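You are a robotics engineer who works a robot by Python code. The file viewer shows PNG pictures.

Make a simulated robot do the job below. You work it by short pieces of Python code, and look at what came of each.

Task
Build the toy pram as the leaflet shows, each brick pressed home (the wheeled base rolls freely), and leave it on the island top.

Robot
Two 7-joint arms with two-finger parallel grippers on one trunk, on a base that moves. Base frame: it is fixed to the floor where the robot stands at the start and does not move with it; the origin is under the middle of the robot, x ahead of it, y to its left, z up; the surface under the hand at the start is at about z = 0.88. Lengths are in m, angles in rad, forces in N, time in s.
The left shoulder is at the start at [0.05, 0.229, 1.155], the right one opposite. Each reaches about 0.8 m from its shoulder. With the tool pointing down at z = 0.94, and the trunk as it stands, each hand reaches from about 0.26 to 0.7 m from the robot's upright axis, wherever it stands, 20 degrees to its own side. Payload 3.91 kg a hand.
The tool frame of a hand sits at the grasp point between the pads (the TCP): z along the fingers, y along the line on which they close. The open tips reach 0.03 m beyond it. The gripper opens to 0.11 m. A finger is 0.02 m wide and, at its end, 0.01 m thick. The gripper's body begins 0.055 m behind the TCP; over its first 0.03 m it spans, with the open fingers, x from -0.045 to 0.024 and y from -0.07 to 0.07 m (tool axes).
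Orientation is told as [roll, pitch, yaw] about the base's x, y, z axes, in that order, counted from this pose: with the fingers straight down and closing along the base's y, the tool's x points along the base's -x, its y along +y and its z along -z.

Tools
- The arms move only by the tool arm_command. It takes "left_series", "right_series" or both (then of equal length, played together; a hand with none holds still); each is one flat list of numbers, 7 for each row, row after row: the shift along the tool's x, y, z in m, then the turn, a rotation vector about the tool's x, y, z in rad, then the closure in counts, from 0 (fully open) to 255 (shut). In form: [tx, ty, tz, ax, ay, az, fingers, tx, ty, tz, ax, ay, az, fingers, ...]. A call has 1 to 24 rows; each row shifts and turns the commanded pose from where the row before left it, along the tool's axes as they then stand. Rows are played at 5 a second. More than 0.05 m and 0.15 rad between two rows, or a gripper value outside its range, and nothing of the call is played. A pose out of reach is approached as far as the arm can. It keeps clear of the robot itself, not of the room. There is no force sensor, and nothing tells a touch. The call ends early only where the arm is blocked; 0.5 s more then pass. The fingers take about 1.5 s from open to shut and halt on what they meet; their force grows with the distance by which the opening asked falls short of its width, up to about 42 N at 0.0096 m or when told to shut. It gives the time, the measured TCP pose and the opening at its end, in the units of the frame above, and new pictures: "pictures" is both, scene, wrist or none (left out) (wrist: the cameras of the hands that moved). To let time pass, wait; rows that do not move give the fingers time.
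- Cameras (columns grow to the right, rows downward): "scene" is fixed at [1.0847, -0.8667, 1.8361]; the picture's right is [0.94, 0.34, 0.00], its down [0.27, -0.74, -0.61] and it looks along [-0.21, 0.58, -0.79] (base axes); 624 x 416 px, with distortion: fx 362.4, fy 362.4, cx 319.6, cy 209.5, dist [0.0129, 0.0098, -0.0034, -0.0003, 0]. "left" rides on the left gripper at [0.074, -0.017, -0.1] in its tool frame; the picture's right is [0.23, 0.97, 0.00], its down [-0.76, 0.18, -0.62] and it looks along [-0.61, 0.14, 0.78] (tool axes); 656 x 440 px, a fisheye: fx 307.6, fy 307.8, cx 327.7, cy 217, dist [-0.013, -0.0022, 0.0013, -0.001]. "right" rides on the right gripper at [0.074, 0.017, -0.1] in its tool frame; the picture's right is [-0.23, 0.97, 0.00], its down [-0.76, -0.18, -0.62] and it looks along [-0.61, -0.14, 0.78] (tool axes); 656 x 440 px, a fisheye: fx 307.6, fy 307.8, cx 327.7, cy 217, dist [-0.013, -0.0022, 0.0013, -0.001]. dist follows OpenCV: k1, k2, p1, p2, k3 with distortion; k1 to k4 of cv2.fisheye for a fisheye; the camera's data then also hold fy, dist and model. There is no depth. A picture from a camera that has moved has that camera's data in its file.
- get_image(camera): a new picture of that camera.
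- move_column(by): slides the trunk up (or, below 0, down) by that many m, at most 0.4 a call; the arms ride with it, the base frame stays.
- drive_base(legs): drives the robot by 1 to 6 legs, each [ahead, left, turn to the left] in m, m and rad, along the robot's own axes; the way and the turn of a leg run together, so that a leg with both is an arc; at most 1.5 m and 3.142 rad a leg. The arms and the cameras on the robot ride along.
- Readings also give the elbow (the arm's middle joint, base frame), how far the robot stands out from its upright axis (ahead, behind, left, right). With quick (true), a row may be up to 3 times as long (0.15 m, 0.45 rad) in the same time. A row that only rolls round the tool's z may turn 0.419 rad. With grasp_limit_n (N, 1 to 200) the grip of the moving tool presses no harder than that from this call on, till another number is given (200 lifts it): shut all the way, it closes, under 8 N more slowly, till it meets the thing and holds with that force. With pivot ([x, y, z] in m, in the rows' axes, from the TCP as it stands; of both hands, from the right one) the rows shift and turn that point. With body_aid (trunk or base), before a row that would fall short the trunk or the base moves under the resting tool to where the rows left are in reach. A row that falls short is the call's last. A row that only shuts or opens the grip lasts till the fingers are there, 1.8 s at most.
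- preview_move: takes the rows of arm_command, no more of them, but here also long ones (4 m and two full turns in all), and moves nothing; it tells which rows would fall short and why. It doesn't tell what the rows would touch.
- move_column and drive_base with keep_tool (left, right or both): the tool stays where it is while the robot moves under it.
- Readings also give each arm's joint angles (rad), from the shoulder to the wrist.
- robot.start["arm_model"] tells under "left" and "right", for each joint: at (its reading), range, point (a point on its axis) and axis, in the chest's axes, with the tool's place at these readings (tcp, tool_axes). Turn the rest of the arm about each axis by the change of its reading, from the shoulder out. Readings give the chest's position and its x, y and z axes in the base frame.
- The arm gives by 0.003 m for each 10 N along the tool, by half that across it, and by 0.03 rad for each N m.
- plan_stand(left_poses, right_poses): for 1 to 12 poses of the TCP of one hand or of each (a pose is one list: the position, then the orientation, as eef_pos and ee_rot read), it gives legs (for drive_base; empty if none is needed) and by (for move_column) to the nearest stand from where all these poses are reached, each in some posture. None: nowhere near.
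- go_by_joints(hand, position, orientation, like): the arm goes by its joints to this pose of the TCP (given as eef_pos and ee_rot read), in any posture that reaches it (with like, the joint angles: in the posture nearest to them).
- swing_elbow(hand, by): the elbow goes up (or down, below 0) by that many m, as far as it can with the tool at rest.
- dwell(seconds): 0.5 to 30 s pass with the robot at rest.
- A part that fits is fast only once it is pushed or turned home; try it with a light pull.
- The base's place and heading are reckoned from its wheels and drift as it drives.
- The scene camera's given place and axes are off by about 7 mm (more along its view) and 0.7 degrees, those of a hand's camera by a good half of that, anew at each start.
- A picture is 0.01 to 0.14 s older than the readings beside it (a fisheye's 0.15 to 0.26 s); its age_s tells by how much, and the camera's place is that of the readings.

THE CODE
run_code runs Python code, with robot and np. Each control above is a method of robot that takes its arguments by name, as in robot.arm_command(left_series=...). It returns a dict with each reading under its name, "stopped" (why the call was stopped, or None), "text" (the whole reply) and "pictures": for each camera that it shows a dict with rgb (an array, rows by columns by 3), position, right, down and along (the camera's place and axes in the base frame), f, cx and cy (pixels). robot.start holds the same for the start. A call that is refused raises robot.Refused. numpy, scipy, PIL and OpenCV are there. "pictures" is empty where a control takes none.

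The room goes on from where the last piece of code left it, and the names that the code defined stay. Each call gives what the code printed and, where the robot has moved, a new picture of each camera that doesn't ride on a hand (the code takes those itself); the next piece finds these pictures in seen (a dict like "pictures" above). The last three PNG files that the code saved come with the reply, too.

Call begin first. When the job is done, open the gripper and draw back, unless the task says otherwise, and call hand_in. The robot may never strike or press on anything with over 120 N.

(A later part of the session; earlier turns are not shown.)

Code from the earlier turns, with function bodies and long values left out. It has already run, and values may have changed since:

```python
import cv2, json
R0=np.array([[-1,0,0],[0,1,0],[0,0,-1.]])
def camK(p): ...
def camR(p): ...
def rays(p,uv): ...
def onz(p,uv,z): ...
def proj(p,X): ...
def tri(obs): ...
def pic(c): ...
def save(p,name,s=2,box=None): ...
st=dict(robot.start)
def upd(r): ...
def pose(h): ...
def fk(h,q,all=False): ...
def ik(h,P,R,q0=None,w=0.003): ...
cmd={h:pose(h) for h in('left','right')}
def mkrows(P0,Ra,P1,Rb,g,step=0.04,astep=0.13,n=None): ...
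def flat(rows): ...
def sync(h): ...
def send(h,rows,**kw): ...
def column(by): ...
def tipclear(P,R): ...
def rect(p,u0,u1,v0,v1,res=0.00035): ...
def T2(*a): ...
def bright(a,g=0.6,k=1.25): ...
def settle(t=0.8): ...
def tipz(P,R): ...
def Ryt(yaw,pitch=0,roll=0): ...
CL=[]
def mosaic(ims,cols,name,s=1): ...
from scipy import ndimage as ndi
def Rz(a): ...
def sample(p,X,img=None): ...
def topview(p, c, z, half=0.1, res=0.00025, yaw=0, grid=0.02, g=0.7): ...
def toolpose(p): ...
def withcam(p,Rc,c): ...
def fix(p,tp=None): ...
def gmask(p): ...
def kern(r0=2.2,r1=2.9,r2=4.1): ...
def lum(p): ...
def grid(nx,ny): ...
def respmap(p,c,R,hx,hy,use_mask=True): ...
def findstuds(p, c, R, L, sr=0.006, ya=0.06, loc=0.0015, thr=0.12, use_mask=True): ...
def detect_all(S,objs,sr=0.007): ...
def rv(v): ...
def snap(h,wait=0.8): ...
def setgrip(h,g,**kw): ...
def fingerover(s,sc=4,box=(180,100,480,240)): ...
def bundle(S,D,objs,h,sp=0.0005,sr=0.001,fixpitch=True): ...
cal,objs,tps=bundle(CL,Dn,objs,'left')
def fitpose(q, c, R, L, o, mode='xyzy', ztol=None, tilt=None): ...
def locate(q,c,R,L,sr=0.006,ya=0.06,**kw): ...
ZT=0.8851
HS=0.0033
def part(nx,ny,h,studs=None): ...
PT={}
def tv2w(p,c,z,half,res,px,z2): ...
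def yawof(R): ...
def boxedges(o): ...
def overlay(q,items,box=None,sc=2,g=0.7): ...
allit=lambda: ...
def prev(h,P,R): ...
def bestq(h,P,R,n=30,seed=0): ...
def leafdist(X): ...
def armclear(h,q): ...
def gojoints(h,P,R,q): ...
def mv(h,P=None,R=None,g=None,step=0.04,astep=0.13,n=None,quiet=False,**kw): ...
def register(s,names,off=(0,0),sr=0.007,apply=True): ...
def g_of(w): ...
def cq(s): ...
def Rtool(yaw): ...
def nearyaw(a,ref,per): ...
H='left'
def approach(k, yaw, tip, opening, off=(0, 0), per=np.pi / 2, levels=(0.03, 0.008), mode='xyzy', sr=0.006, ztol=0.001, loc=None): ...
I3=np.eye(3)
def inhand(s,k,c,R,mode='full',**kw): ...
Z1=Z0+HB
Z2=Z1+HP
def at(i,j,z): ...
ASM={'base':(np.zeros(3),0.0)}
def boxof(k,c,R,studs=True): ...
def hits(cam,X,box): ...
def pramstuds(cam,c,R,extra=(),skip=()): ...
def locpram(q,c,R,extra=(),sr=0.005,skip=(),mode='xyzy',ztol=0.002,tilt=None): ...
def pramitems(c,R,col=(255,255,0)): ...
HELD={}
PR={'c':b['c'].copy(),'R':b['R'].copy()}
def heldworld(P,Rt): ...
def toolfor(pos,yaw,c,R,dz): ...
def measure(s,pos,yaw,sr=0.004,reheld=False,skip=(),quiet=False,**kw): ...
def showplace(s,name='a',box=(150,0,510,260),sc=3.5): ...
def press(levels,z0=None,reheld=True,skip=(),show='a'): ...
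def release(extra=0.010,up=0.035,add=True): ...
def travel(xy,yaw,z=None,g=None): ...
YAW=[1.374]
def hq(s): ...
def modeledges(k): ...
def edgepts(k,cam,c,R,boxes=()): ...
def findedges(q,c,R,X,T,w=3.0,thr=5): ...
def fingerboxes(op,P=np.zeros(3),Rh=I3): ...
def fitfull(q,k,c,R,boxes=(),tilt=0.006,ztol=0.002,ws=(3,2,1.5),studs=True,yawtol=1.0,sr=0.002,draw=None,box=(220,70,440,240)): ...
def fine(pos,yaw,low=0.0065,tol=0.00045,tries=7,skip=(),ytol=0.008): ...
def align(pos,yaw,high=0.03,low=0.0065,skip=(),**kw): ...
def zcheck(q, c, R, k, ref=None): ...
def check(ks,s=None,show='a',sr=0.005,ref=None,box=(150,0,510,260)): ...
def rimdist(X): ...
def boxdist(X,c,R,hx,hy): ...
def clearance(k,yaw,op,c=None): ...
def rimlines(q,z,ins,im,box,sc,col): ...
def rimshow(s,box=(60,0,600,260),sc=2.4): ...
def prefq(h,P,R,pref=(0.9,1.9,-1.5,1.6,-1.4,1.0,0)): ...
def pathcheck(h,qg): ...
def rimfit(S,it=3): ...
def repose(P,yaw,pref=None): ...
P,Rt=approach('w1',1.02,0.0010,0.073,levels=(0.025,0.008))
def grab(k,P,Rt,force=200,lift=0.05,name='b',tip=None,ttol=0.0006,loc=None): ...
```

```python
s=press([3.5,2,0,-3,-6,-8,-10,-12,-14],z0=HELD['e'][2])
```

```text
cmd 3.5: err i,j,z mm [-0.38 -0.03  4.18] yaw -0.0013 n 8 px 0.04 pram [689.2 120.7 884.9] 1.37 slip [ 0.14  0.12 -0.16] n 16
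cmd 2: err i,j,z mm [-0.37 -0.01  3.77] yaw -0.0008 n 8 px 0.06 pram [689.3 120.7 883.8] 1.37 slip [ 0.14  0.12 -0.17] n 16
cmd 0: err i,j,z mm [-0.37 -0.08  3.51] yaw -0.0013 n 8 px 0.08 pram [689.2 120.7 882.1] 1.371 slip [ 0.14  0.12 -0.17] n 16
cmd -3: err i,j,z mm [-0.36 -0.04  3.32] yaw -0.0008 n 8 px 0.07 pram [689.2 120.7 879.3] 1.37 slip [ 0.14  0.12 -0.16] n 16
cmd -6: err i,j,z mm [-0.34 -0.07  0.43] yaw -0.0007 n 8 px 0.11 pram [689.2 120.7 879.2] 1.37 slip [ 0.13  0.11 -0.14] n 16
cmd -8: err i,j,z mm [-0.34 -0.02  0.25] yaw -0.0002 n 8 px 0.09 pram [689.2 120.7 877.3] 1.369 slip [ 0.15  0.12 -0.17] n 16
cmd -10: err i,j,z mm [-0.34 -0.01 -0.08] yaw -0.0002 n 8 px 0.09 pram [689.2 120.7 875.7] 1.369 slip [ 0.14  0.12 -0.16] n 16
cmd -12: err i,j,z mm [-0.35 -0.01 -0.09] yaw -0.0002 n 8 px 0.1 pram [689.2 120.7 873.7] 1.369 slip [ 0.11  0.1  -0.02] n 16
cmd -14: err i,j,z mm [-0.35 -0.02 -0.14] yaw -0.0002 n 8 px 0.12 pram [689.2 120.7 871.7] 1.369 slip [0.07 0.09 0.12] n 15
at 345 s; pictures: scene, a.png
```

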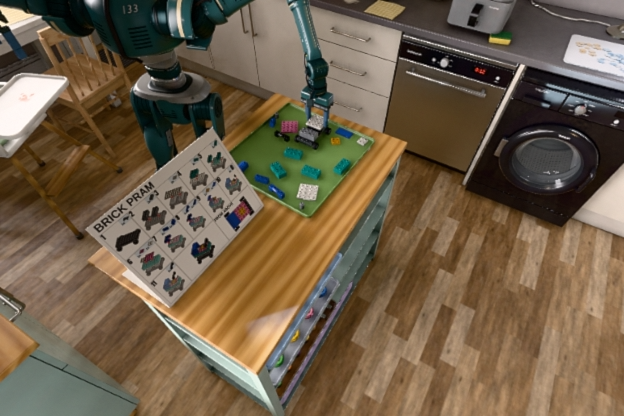

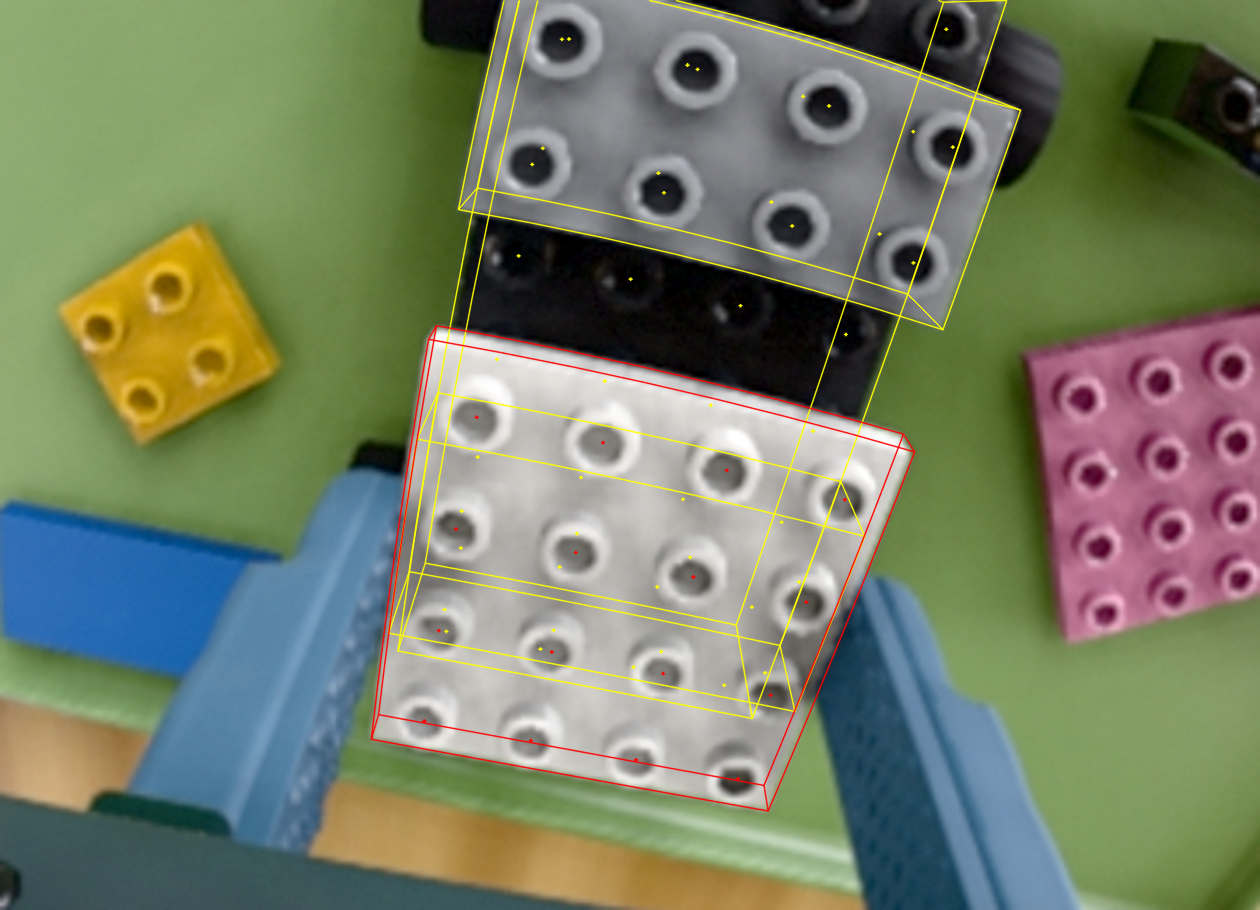

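```python
release(); s=check(['w1'],show='c')
o=PT['w2']; travel(o['c']+[-0.01,0.01,0],1.72,g=g_of(0.073)); print(st['left_joint angles'],armclear(H,st['left_joint angles']))
P,Rt=approach('w2',1.72,0.0010,0.073,levels=(0.025,0.008)); print(st['left_joint angles'],armclear(H,st['left_joint angles']))
s=grab('w2',P,Rt,tip=0.001)
```

```text
pram [690.2 121.6 885.1] 1.372 tilt [0.0068 0.006 ] n 27 px 0.18 0.46 | read-cmd [-1.4 -0.3 -1.3]
   w1 gap mm, n, nref, px (np.float64(-0.62), 16, 11, 0.1)
[0.632, 1.555, -0.822, 1.326, -1.538, 1.381, -0.234] (0.12, 0.982)
w2 dz 0.034 corr mm [3.  2.1 1.1] yaw 0.001 n 16 px 0.19
w2 dz 0.008 corr mm [-1.9 -1.7 -1.3] yaw 0.001 n 16 px 0.22
[0.567, 1.372, -0.864, 1.107, -1.595, 1.237, -0.328] (0.099, 0.89)
before closing [  0.18  -1.02 -31.17] tips over underside 1.17
opening 0.0627
in hand w2 [  0.5    0.44 -31.32] rot [-0.0041 -0.0087 -0.0068] 16 0.23
in hand w2 [  0.31   0.44 -31.11] rot [-0.     -0.     -0.0051] 16 0.24
opening 0.0627 expected [  0.2   0.2 -31.2]
at 361 s; pictures: scene, c.png, a.png, b.png
```

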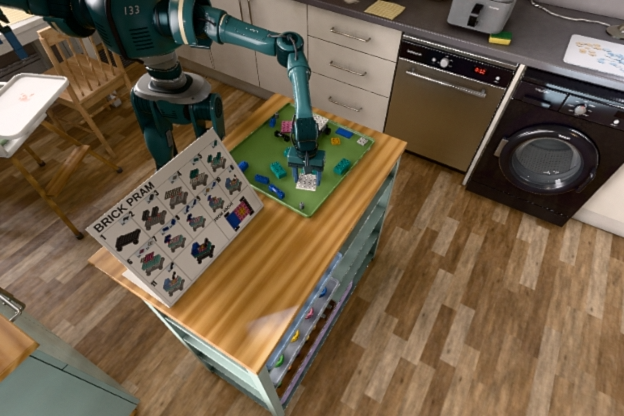

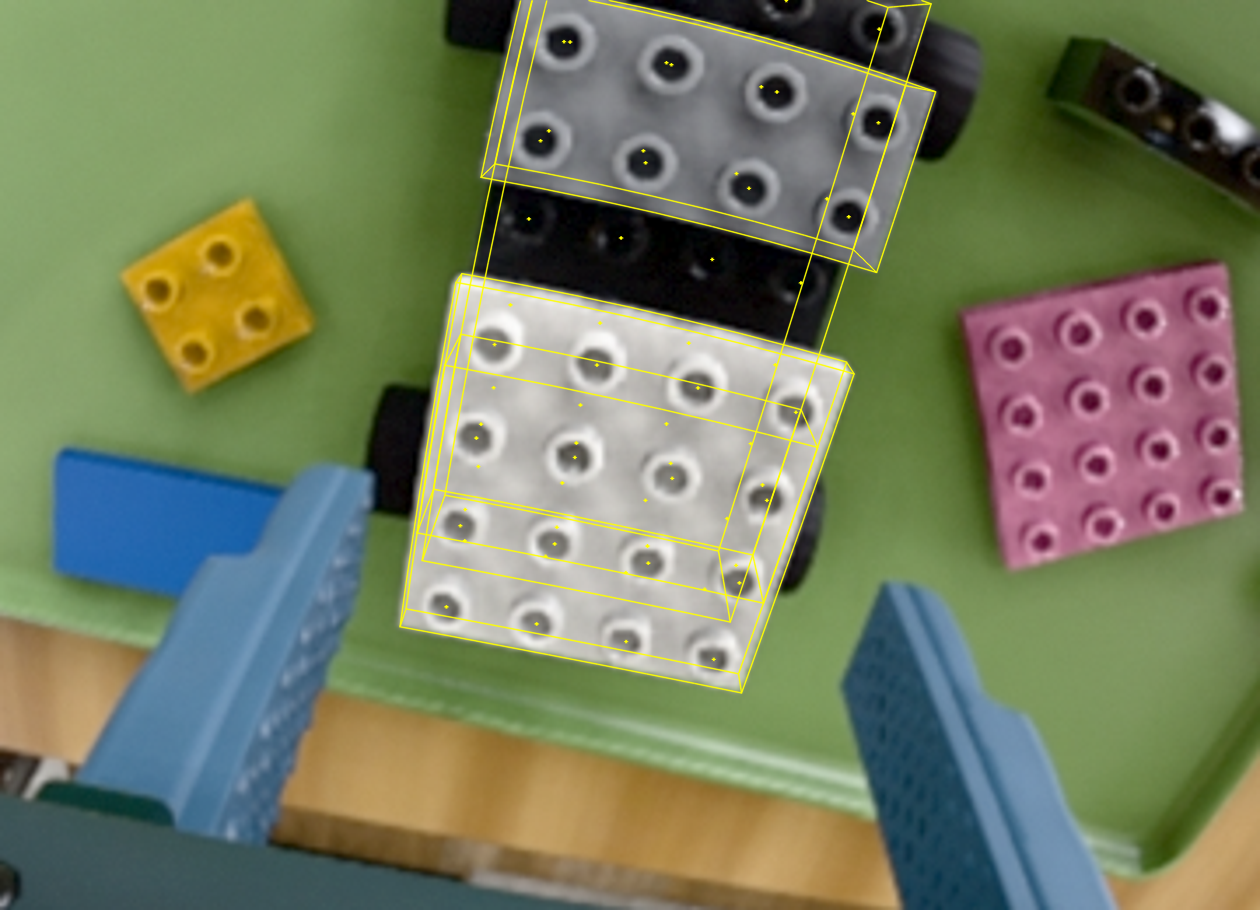

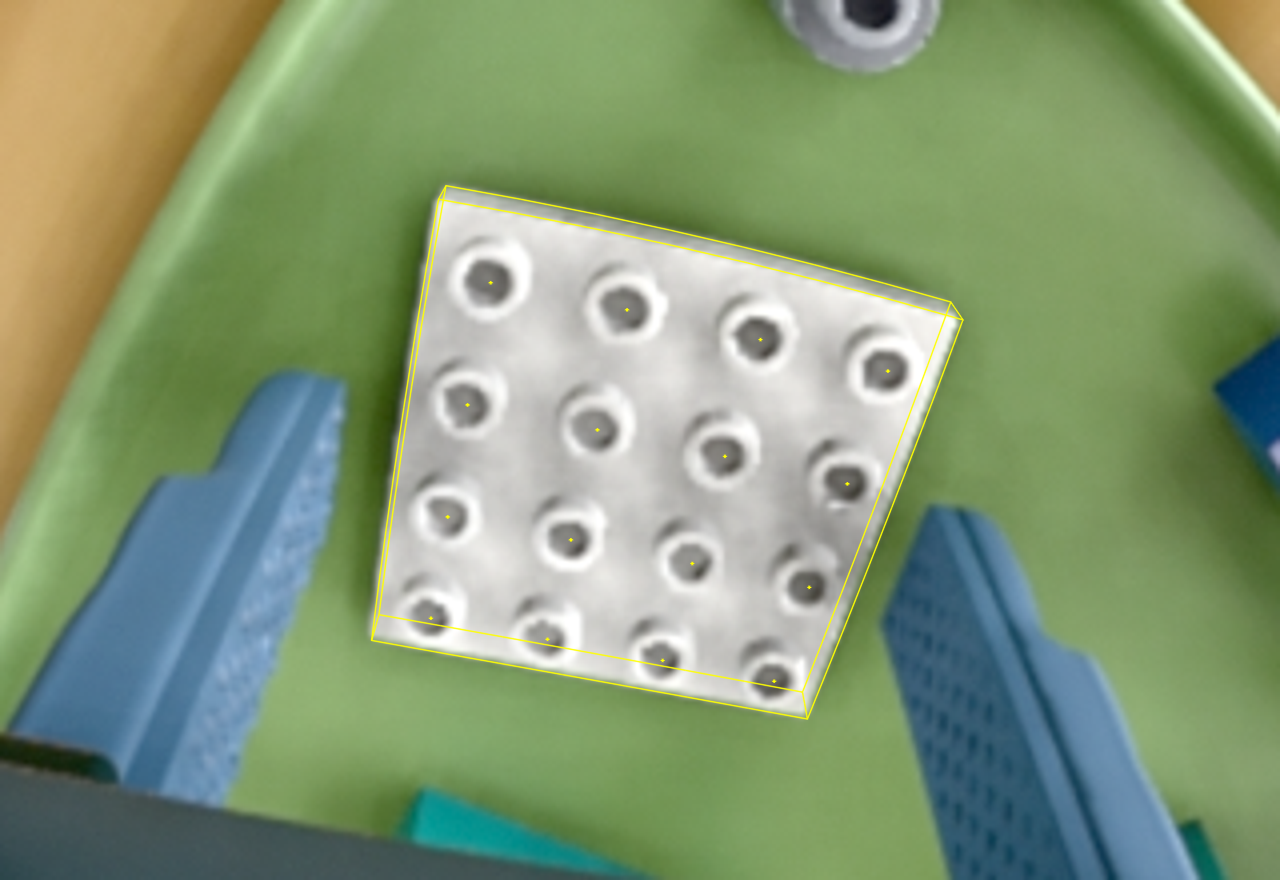

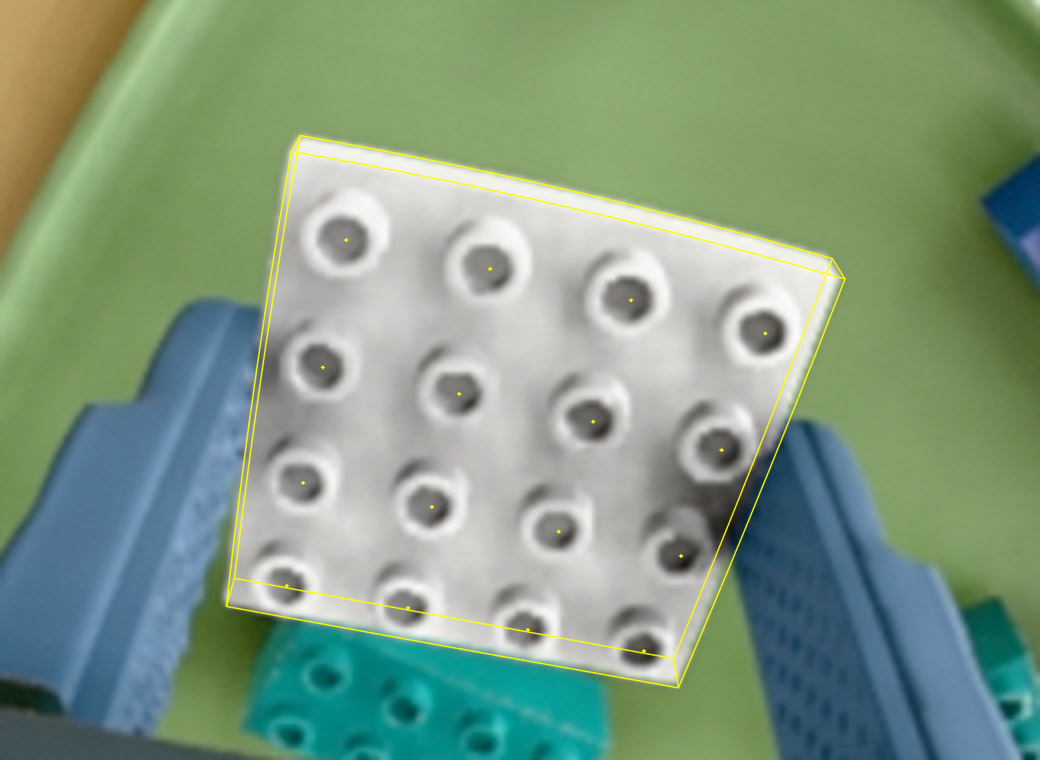

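```python
def pyaw(handrel): return np.round((handrel+yawof(HELD['R']))/(np.pi/2))*np.pi/2
travel(PR['c']+PR['R']@at(2,2,0),4.51); print(st['left_joint angles'])
pos=at(2,2,Z1); yaw=pyaw(np.pi)
s=align(pos+[-0.0006,0,0],yaw,low=0.009)
HELD['pos']=pos
s=press([7,5.5,4,2.5,1],z0=HELD['e'][2])
```

```text
[0.44, 2.286, -1.464, 1.948, -1.004, 0.634, 2.203]
err i,j,z mm [ 2.08  0.55 29.44] yaw 0.0032 n 13 px 0.13 pram [690.5 119.4 885.7] 1.369 slip [ 0.27 -0.52 -0.01] n 16
err i,j,z mm [-0.07 -0.51 17.53] yaw -0.0072 n 12 px 0.15 pram [689.8 119.6 885.1] 1.376 
err i,j,z mm [-0.29  0.09  9.37] yaw 0.003 n 11 px 0.09 pram [690.  119.9 884.8] 1.373 
[0.408, 2.171, -1.503, 1.908, -1.065, 0.541, 2.267]
cmd 7: err i,j,z mm [-0.59 -0.87  7.04] yaw 0.003 n 11 px 0.12 pram [689.  119.8 884.7] 1.373 slip [ 0.28 -0.52 -0.02] n 16
cmd 5.5: err i,j,z mm [-0.58 -0.84  5.68] yaw 0.0018 n 11 px 0.13 pram [689.  119.8 884.6] 1.374 slip [ 0.27 -0.52 -0.01] n 16
cmd 4: err i,j,z mm [-0.6  -0.79  4.36] yaw 0.0015 n 11 px 0.12 pram [689.  119.8 884.4] 1.374 slip [ 0.27 -0.52 -0.01] n 16
cmd 2.5: err i,j,z mm [-0.67 -0.8   4.25] yaw 0.0016 n 11 px 0.11 pram [689.  119.8 883. ] 1.374 slip [ 0.27 -0.52 -0.01] n 16
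cmd 1: err i,j,z mm [-0.66 -0.79  4.28] yaw 0.0018 n 11 px 0.11 pram [689.1 119.8 881.5] 1.374 slip [ 0.27 -0.52 -0.  ] n 16
at 379 s; pictures: scene, a.png
```

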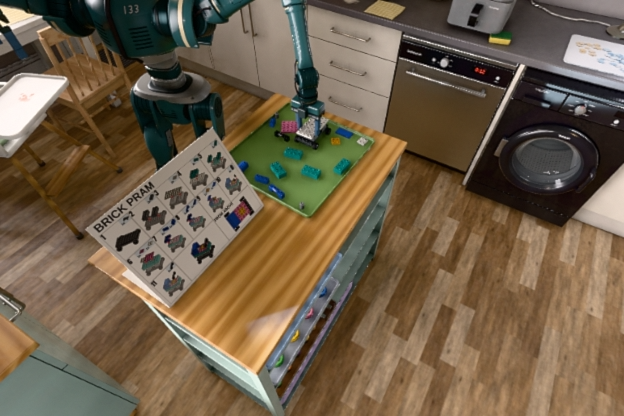

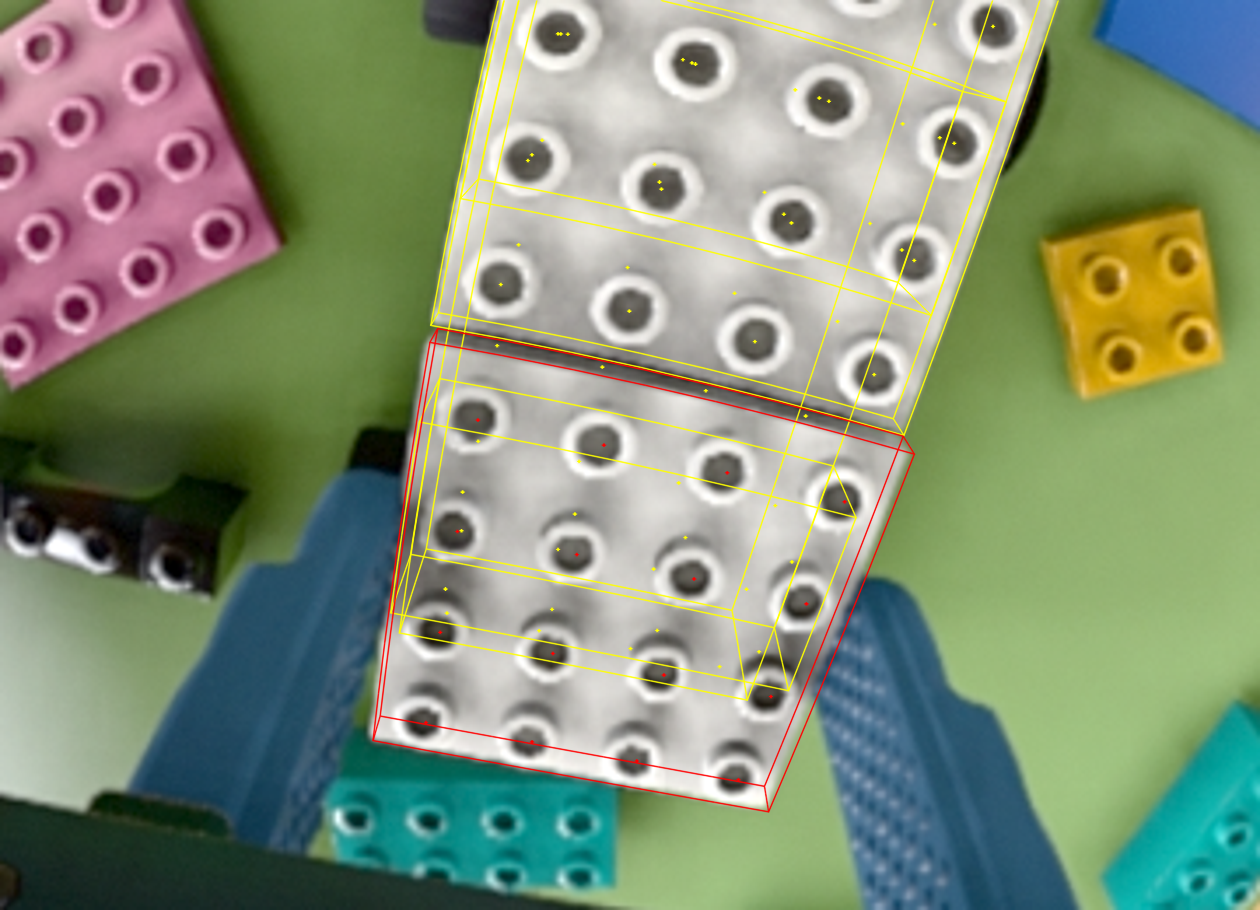

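```python
s_rest=s
mv(H,HELD['P0']+[0,0,0.0055-HELD['z0']],quiet=True); s=snap(H,0.5)
ANG=np.linspace(0,2*np.pi,32,endpoint=False); RAD=np.arange(1.0,4.01,0.1)/1000
def linimg(p):
    if 'lin' not in p: p['lin']=p['rgb'].astype(np.float32).mean(2)
    return p['lin']
def circfit(p,X,R,r0=0.0026):
    img=linimg(p); X=X.copy()
    for it in range(2):
        D=np.cos(ANG)[:,None]*R[:,0]+np.sin(ANG)[:,None]*R[:,1]
        uv=proj(p,(X+D[:,None]*RAD[None,:,None]).reshape(-1,3)).astype(np.float32).reshape(len(ANG),len(RAD),2)
        pr=cv2.remap(img,uv[...,0],uv[...,1],cv2.INTER_CUBIC,borderMode=cv2.BORDER_REPLICATE)
        g=ndi.gaussian_filter1d(ndi.gaussian_filter1d(pr,0.8,axis=0,mode='wrap'),2.0,axis=1,order=1)
        j=(g*np.exp(-((RAD-r0)/0.0014)**2)).argmax(1); rr=[];ww=[]
        for a,k in enumerate(j):
            while 1<k<len(RAD)-2 and max(g[a,k-1],g[a,k+1])>g[a,k]: k+=1 if g[a,k+1]>g[a,k-1] else -1
            if k<=1 or k>=len(RAD)-2 or g[a,k]<=0: rr.append(r0);ww.append(0);continue
            rr.append(RAD[k]+1e-4*(g[a,k-1]-g[a,k+1])/(2*(g[a,k-1]-2*g[a,k]+g[a,k+1])));ww.append(g[a,k])
        rr=np.array(rr);ww=np.array(ww)
        if (ww>0).sum()<16: return None
        w0=np.clip(ww/np.median(ww[ww>0])/0.6,0,1);w=w0.copy();A=np.c_[np.cos(ANG),np.sin(ANG),np.ones(len(ANG))]
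        for _ in range(4):
            x=np.linalg.lstsq(np.r_[A*w[:,None],[[0,0,1.5]]],np.r_[rr*w,1.5*r0],rcond=None)[0];w=w0/np.sqrt(1+((A@x-rr)/0.00015)**2)
        X=X+R[:,0]*x[0]+R[:,1]*x[1]
    return X,x[2],np.median(abs(A@x-rr))
_fs=findstuds; RST=[]
def findstuds(p,c,R,L,**kw):
    o=_fs(p,c,R,L,**kw); out=[]; n=R[:,2]; c2=c+n*L[0,2]
    for k,u,v,sc in o:
        d=rays(p,[(u,v)])[0]; X=p['position']+d*((c2-p['position'])@n)/(d@n); r=circfit(p,X,R)
        if r is None or np.linalg.norm(r[0]-X)>0.0008: continue
        RST.append(r[1:]); out.append((k,*proj(p,r[0])[0],sc))
    return np.array(out).reshape(-1,4)
RST.clear()
inhand(s,'w2',HELD['c'],HELD['R'],'xyzy',sr=0.002);inhand(s,'w2',HELD['c'],HELD['R'],'full',sr=0.002);print(np.median(RST,0))
c_,R_,inf=fitfull(hq(s),'w2',HELD['c'],HELD['R'],fingerboxes(s['open']),tilt=1e-5,studs=False,draw='a');print(c_*1000,inf)
for S_ in CL[:8]:
    for f_ in(_fs,findstuds):
        q=fix(S_);o=f_(q,objs['pink'][0],Rz(objs['pink'][1]),grid(4,4),sr=0.003,ya=0);print(len(o),np.sqrt((fitpose(q,objs['pink'][0],Rz(objs['pink'][1]),grid(4,4),o,'full')[2]**2).mean()).round(3),end=' | ')
    print()
```

```text
in hand w2 [  0.48  -0.08 -31.15] rot [-0.     -0.      0.0014] 16 0.15
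in hand w2 [  0.57  -0.11 -31.24] rot [-0.0049 -0.004  -0.0001] 16 0.11
[0.0028 0.0001]
[  0.4132  -0.1307 -31.9198] {'ne': 159, 'ns': 0, 'e': 0.22, 's': 0}
16 0.17 | 16 0.124 | 
16 0.188 | 16 0.243 | 
16 0.228 | 16 0.192 | 
16 0.191 | 16 0.185 | 
16 0.129 | 16 0.129 | 
16 0.249 | 16 0.242 | 
16 0.157 | 16 0.172 | 
16 0.122 | 16 0.155 |
at 380 s; pictures: scene, a.png
```

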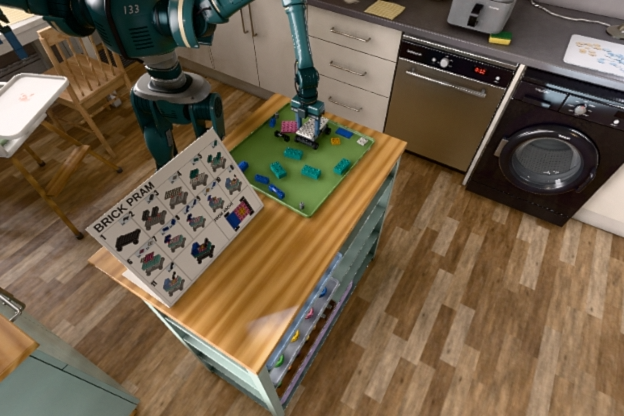

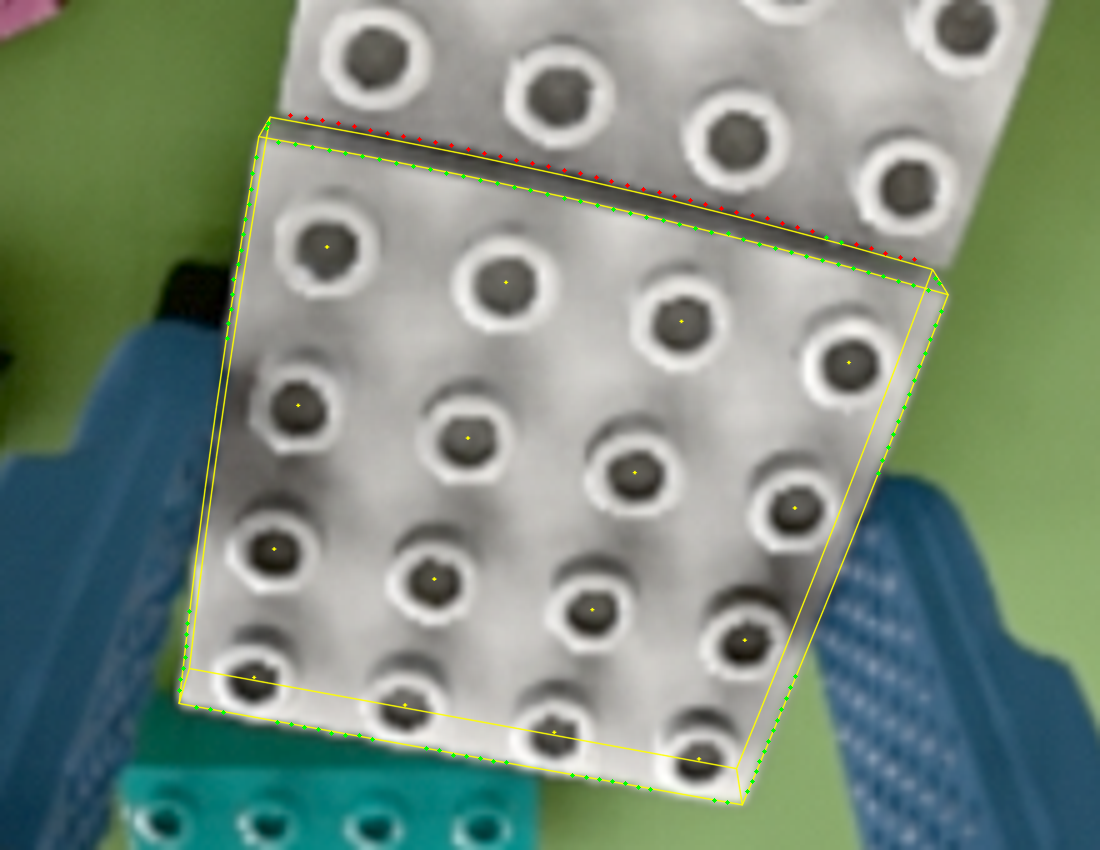

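```python
dH=0.0009; HS+=dH; ZT-=dH; TIP=0.0309
for o in PT.values():
    o['L'][:,2]=o['h']+HS; o['c']=o['c']-[0,0,dH]
PR['c']=PR['c']-[0,0,dH]; HELD['c']=HELD['c']-[0,0,dH]
def approach(k,yaw,tip,opening,off=(0,0),per=np.pi/2,levels=(0.025,0.008),mode='xyzy',sr=0.006,ztol=0.001,loc=None):
    o=PT[k]; c,R=o['c'].copy(),o['R'].copy()
    def tgt(c,R,dz):
        y=nearyaw(yawof(R),yaw,per) if per else yaw
        return c+R@np.r_[off,0]+[0,0,tip+TIP+dz],Rtool(y)
    first=True
    for dz in levels:
        dz=dz+(max(0,o['h']+HS-tip) if first else 0)
        P,Rt=tgt(c,R,dz)
        if first: mv(H,P+[0,0,0.015],Rt,g=g_of(opening),quiet=True); first=False
        else: mv(H,np.r_[P[:2],cmd[H][0][2]-0.003],Rt,quiet=True)
        mv(H,P,Rt,quiet=True,step=0.007); s=snap(H,0.7)
        res=loc(cq(s),c,R) if loc else locate(cq(s),c,R,o['L'],sr=sr,mode=mode,ztol=ztol)
        if res is None: save(overlay(cq(s),[(o,c,R,(255,255,0))],(170,40,490,260),4),'a',1); raise RuntimeError('not seen')
        print(k,'dz',round(dz,3),'corr mm',np.round((res[0]-c)*1000,1),'yaw',round(yawof(res[1]@R.T),3),'n',len(res[2]),'px',np.median(res[3]).round(2))
        c,R=res[:2]; sr=0.0035
    o['c_cmd'],o['R_cmd']=c,R
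    save(overlay(cq(s),[(o,c,R,(255,255,0))],(170,40,490,260),4),'a',1)
    return tgt(c,R,0)
def grab(k,P,Rt,force=200,lift=0.05,name='b',tip=None,ttol=0.0006,loc=None):
    o=PT[k]; P=P.copy(); Rh=Rt@R0.T; c=Rh.T@(o['c_cmd']-P); R=Rz(np.round(yawof(Rh.T@o['R_cmd'])/(np.pi/2))*np.pi/2) if k not in('r1','r2') else I3.copy()
    mv(H,P,Rt,step=0.003,quiet=True)
    if tip is not None:
        for t in range(4):
            s=snap(H,0.6); res=loc(hq(s),c,R) if loc else locate(hq(s),c,R,o['L'],sr=0.003,ya=0.03,mode='xyzy',ztol=0.001)
            c=res[0]; th=-c[2]-TIP; print('before closing',np.round(c*1000,2),'tips over underside',round(th*1000,2))
            if abs(th-tip)<ttol or t==3: break
            P[2]+=(tip-th)*1.1; mv(H,P,Rt,quiet=True)
        c[1]=0.0002
    setgrip(H,255,grasp_limit_n=force); print('opening',st[H+'_opening'])
    mv(H,P+[0,0,0.01],Rt,step=0.005,quiet=True); mv(H,P+[0,0,lift],Rt,step=0.02,quiet=True)
    s=snap(H,0.5); HELD.clear(); HELD.update(k=k,c=c,R=R)
    if len(o['L']):
        if len(o['L'])>=8: inhand(s,k,c,R,'full',sr=0.003)
        res=inhand(s,k,c,R,'xyzy',sr=0.003,ztol=0.001)
        if res: HELD.update(c=res[0],R=res[1])
    print('opening',s['open'],'expected',np.round(c*1000,1))
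    save(overlay(hq(s),[(o,HELD['c'],HELD['R'],(255,255,0))],(200,60,460,250),4),name,1)
    return s
def seat(hover=0.0056,tol=0.00033,tries=4,skip=(),bias=(0,0),reheld='use',eng=0.00395):
    pos,yaw=HELD['pos'],HELD['yaw']
    for t in range(tries):
        for it in range(8):
            s=snap(H,0.5); print('hover',end=' '); e,ey=measure(s,pos,yaw,0.003,reheld=reheld,skip=skip); d=e[:2]-bias
            if np.linalg.norm(d)<tol and abs(ey)<0.009: break
            P,Rt=cmd[H]; dz=hover-e[2]; dz=dz if abs(dz)>0.0006 else 0
            mv(H,P-PR['R']@np.r_[d*0.8,0]+[0,0,dz],Rz(-ey*0.6 if abs(ey)>0.005 else 0)@Rt,quiet=True)
        HELD['P0']=cmd[H][0].copy(); HELD['z0']=e[2]
        for z in(0.0032,0.001):
            mv(H,HELD['P0']+[0,0,z-e[2]],quiet=True,step=0.0012)
        s=snap(H,0.5); print('down ',end=' '); e2,ey=measure(s,pos,yaw,0.003,reheld=reheld,skip=skip)
        if e2[2]<eng: HELD['ok']=True; return s
        mv(H,HELD['P0'],quiet=True,step=0.003)
    HELD['ok']=False; print('NOT engaged'); return s
s=seat(); showplace(s)
```

```text
hover err i,j,z mm [-0.89  0.57  4.39] yaw 0.0043 n 11 px 0.11 pram [689.9 119.7 885. ] 1.373 slip [ 0.17 -0.53 -0.02] n 16
hover err i,j,z mm [-0.15 -0.86  5.55] yaw 0.0043 n 12 px 0.07 pram [689.  119.9 885. ] 1.373 slip [ 0. -0. -0.] n 16
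hover err i,j,z mm [-0.61  0.17  5.54] yaw 0.0039 n 12 px 0.11 pram [689.4 120.4 885. ] 1.373 slip [ 0.    0.   -0.01] n 16
hover err i,j,z mm [-0.64  0.03  5.62] yaw 0.0038 n 12 px 0.1 pram [689.5 120.9 884.9] 1.374 slip [-0.  0.  0.] n 16
hover err i,j,z mm [0.19 0.52 5.43] yaw 0.0039 n 12 px 0.08 pram [689.9 120.5 885.1] 1.373 slip [-0. -0.  0.] n 16
hover err i,j,z mm [-0.27 -1.02  5.46] yaw 0.0048 n 11 px 0.08 pram [688.9 121.  885.1] 1.373 slip [-0.   -0.    0.01] n 16
hover err i,j,z mm [0.22 0.56 5.3 ] yaw 0.004 n 12 px 0.09 pram [689.6 120.6 885.2] 1.373 slip [ 0.02 -0.   -0.02] n 16
hover err i,j,z mm [0.08 0.46 5.32] yaw 0.0046 n 12 px 0.07 pram [689.9 120.5 885.2] 1.373 slip [-0.01  0.   -0.  ] n 16
down  err i,j,z mm [0.14 0.15 3.47] yaw -0.0002 n 12 px 0.05 pram [689.8 120.4 882.8] 1.377 slip [-0.   -0.    0.01] n 16
at 389 s; pictures: scene, a.png
```

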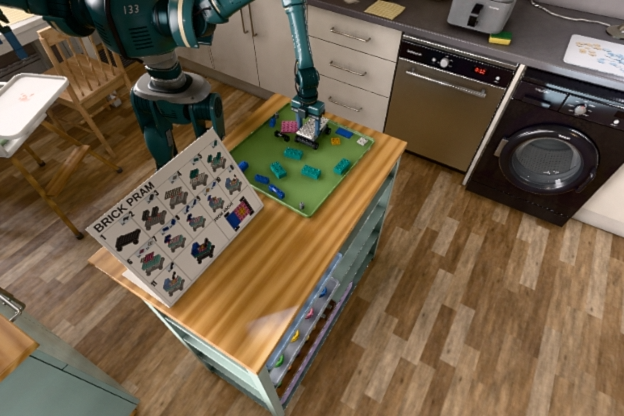

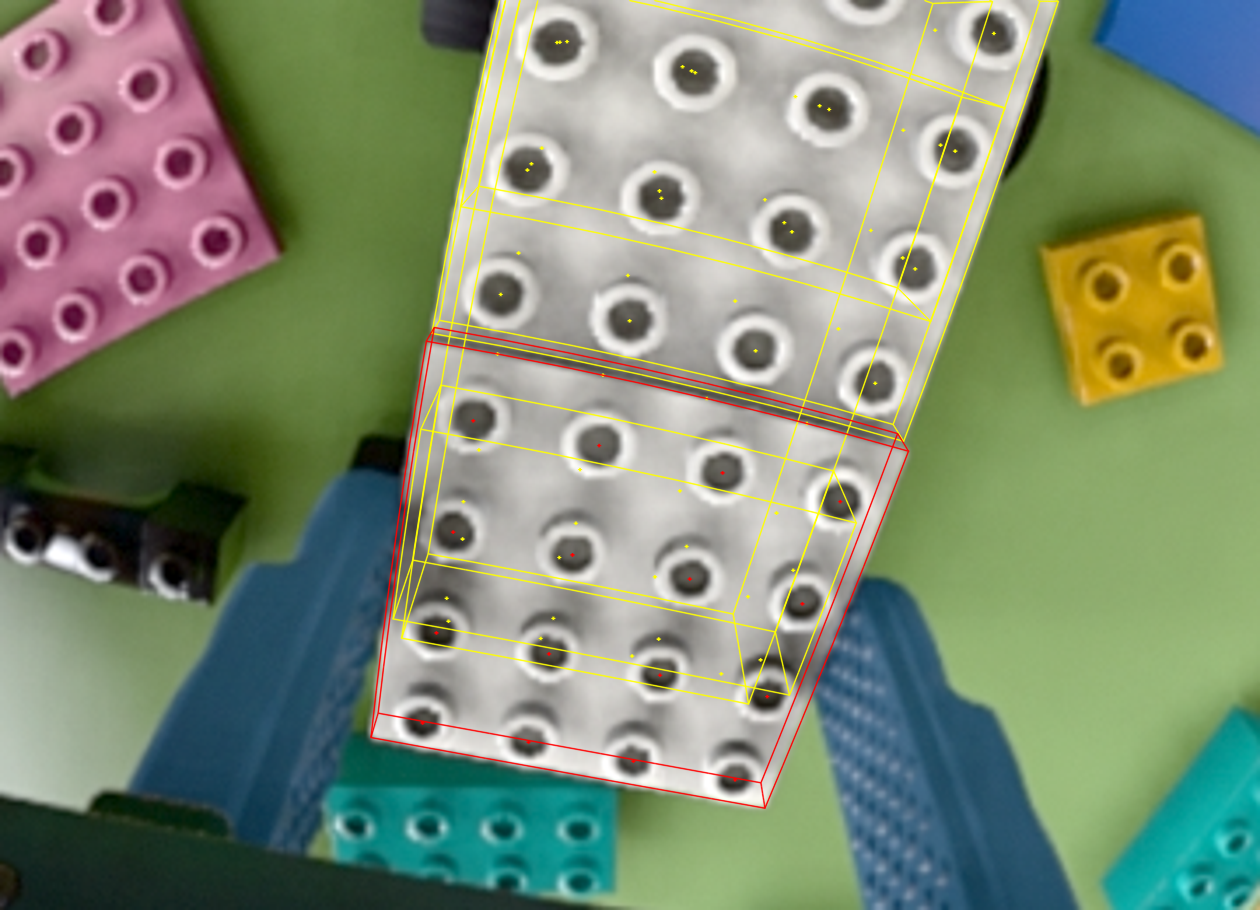

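```python
s=press([-4,-7,-10,-13],show=None)
release(); s=check(['w2','w1'],show='a')
```

```text
cmd -4: err i,j,z mm [0.15 0.19 3.23] yaw -0.0006 n 12 px 0.09 pram [689.8 120.3 878. ] 1.378 slip [-0. -0. -0.] n 16
cmd -7: err i,j,z mm [0.16 0.22 3.01] yaw -0.0011 n 12 px 0.1 pram [689.9 120.3 875.2] 1.378 slip [ 0.01  0.01 -0.02] n 16
cmd -10: err i,j,z mm [0.16 0.23 0.31] yaw -0.0009 n 12 px 0.13 pram [689.9 120.3 874.9] 1.378 slip [ 0.01  0.01 -0.01] n 16
cmd -13: err i,j,z mm [0.16 0.23 0.29] yaw -0.0008 n 12 px 0.13 pram [689.9 120.3 871.9] 1.378 slip [-0.01  0.    0.03] n 16
pram [688.3 119.3 883.8] 1.376 tilt [-0.0006  0.001 ] n 29 px 0.11 0.3 | read-cmd [-0.4  0.9 -0.6]
   w2 gap mm, n, nref, px (np.float64(-0.01), 16, 13, 0.1)
   w1 gap mm, n, nref, px (np.float64(0.32), 13, 16, 0.19)
at 398 s; pictures: scene, a.png
```

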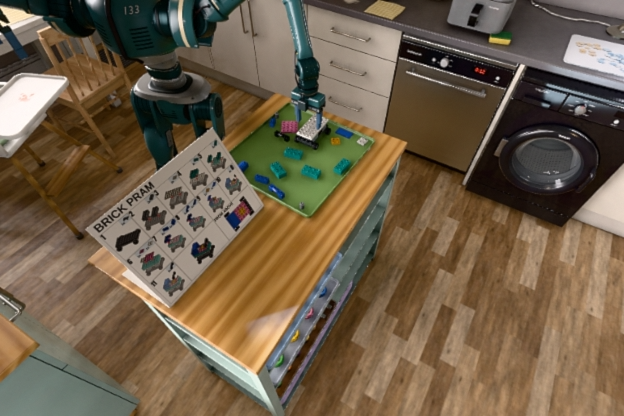

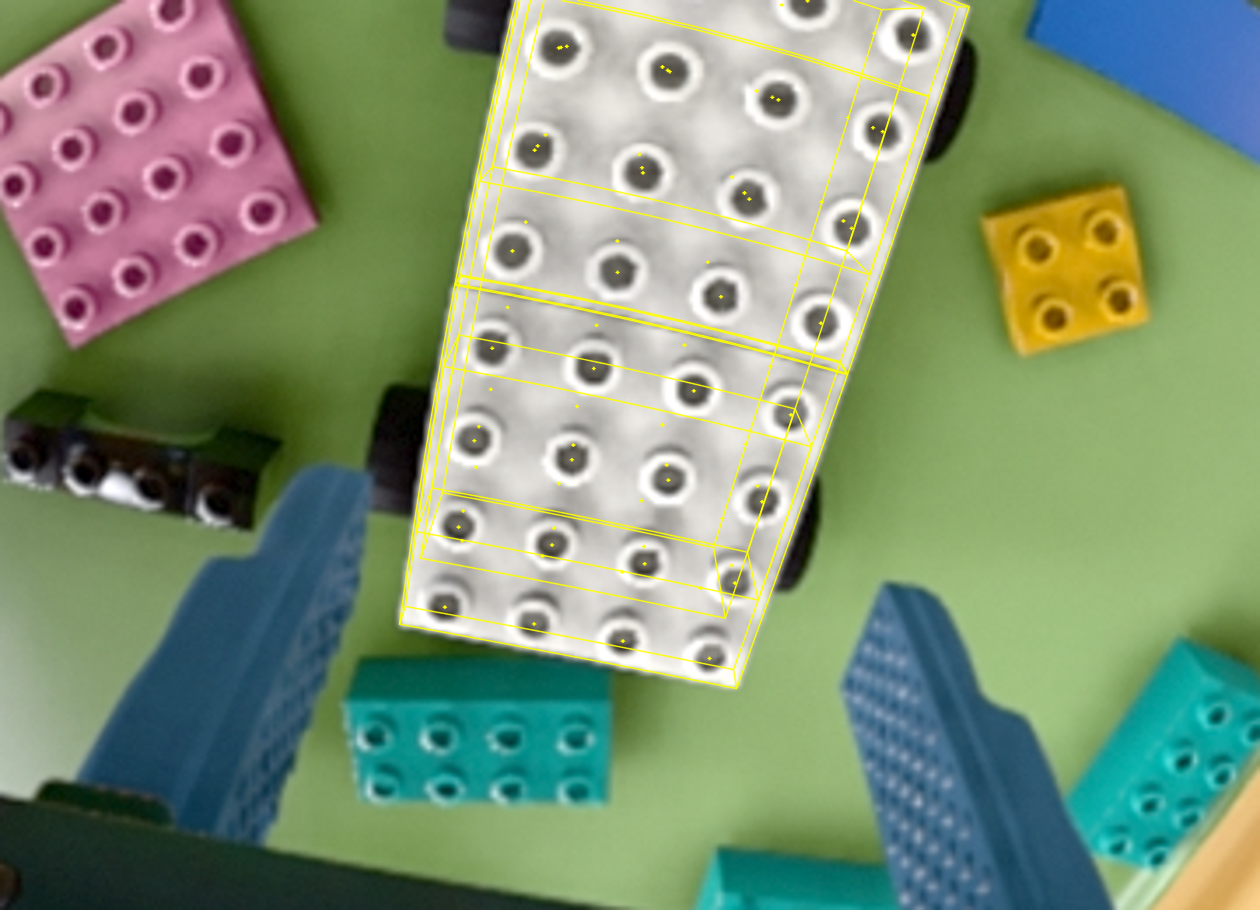

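```python
def seat(hover=0.0058,tol=0.00042,tries=4,skip=(),bias=(0,0),reheld='use',eng=0.00395,verbose=False):
    pos,yaw=HELD['pos'],HELD['yaw']
    for t in range(tries):
        for it in range(10):
            s=snap(H,0.5); e,ey=measure(s,pos,yaw,0.003,reheld=reheld,skip=skip,quiet=not verbose); d=e[:2]-bias
            if np.linalg.norm(d)<tol*(1+0.04*it) and abs(ey)<0.010: break
            P,Rt=cmd[H]; dz=hover-e[2]; dz=dz if abs(dz)>0.0007 else 0
            mv(H,P-PR['R']@np.r_[d*(0.8 if np.linalg.norm(d)>0.0015 else 0.5),0]+[0,0,dz],Rz(-ey*0.6 if abs(ey)>0.005 else 0)@Rt,quiet=True)
        else:
            s=snap(H,0.5); e,ey=measure(s,pos,yaw,0.003,reheld=reheld,skip=skip,quiet=True)
        print('hover try',it,np.round(e*1000,2),round(ey,4))
        HELD['P0']=cmd[H][0].copy(); HELD['z0']=e[2]
        mv(H,HELD['P0']+[0,0,0.001-e[2]],quiet=True,step=0.0012)
        s=snap(H,0.5); print('down ',end=' '); e2,ey=measure(s,pos,yaw,0.003,reheld=reheld,skip=skip)
        if e2[2]<eng: HELD['ok']=True; return s
        mv(H,HELD['P0']+[0,0,0.0008],quiet=True,step=0.003)
    HELD['ok']=False; print('NOT engaged'); return s
def put(pos,handyaw,away=(0,0),wall=0.0,skip=(),reheld='use',doseat=True,**kw):
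    # wall: height of a neighbour over the seat; away: sideways offset kept while coming down past it
    rel=handyaw-yawof(PR['R']); yaw=pyaw(rel); HELD.update(pos=pos,yaw=yaw); pa=pos+np.r_[away,0]
    hy=nearyaw(yawof(PR['R'])+yaw-yawof(HELD['R']),handyaw,2*np.pi)
    P,Rt=toolfor(pa,yaw,PR['c'],PR['R'],0); travel(P,hy); print('q',np.round(st[H+'_joint angles'],2))
    z1=max(0.03,wall+0.018); z2=max(0.012,wall+0.004)
    mv(H,*toolfor(pa,yaw,PR['c'],PR['R'],z1+0.012),quiet=True,step=0.02)
    mv(H,*toolfor(pa,yaw,PR['c'],PR['R'],z1),quiet=True,step=0.006); s=snap(H,0.7); measure(s,pos,yaw,0.006,reheld=reheld,skip=skip)
    mv(H,*toolfor(pa,yaw,PR['c'],PR['R'],z2+0.004),quiet=True,step=0.006)
    mv(H,*toolfor(pa,yaw,PR['c'],PR['R'],z2),quiet=True,step=0.002); s=snap(H,0.6); e,ey=measure(s,pos,yaw,0.004,reheld=reheld,skip=skip)
    if wall:
        for it in range(6):
            d=e[:2]-away
            if np.linalg.norm(d)<0.0006 and abs(ey)<0.008: break
            P,Rt=cmd[H]; mv(H,P-PR['R']@np.r_[d*0.7,0],Rz(-ey*0.7)@Rt,quiet=True); s=snap(H,0.5); e,ey=measure(s,pos,yaw,0.003,reheld=reheld,skip=skip)
        mv(H,cmd[H][0]+[0,0,0.006-e[2]],quiet=True,step=0.003)
    else: mv(H,*toolfor(pa,yaw,PR['c'],PR['R'],0.006),quiet=True,step=0.002)
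    if doseat: s=seat(skip=skip,reheld=reheld,**kw)
    showplace(s); return s
def fetch(k,yaw,tip,op,force=200,check_tip=True,**kw):
    o=PT[k]; yaw=nearyaw(yawof(o['R']),yaw,np.pi/2) if k not in('r1','r2') else yaw
    print('clearance',clearance(k,yaw,op)); travel(o['c'],yaw,g=g_of(op)); print('q',np.round(st[H+'_joint angles'],2),armclear(H,st[H+'_joint angles']))
    P,Rt=approach(k,yaw,tip,op,**kw); return grab(k,P,Rt,force=force,tip=tip if check_tip else None,ttol=0.0006 if tip<0.004 else 0.001)
s=fetch('teal1',1.6,0.0075,0.074)
s=put(at(4,1,Z2),-0.2)
```

```text
clearance ('pram', np.float64(35.8))
q [ 0.75  2.1  -1.36  2.   -1.4   0.95 -0.24] (0.164, 0.981)
teal1 dz 0.041 corr mm [-0.1  0.2  1.4] yaw -0.006 n 8 px 0.14
teal1 dz 0.008 corr mm [ 0.9  0.5 -1.5] yaw -0.006 n 8 px 0.16
before closing [ -1.64  -0.26 -37.91] tips over underside 7.01
opening 0.0623
in hand teal1 [ -1.58  -0.03 -38.03] rot [-0.0137  0.0015 -0.0073] 8 0.23
in hand teal1 [ -1.46   0.3  -38.16] rot [-0.     -0.     -0.0006] 8 0.21
opening 0.0623 expected [ -1.6   0.2 -37.9]
q [ 1.02  2.28 -1.68  1.85 -1.33  0.97 -2.44]
err i,j,z mm [-2.17  1.   28.7 ] yaw 0.0033 n 19 px 0.19 pram [689.9 121.  884.9] 1.375 slip [ 0.2  -0.23 -0.23] n 8
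err i,j,z mm [ 1.2   0.53 12.62] yaw 0.0035 n 18 px 0.16 pram [690.2 119.8 884.2] 1.371 slip [-0.   -0.01 -0.  ] n 8
hover try 0 [-0.28 -0.13  5.22] -0.005
down  err i,j,z mm [ 0.15 -0.4   2.96] yaw -0.0 n 18 px 0.15 pram [689.7 119.7 883.1] 1.371 slip [ 0.05 -0.   -0.09] n 8
at 425 s; pictures: scene, b.png, a.png
```

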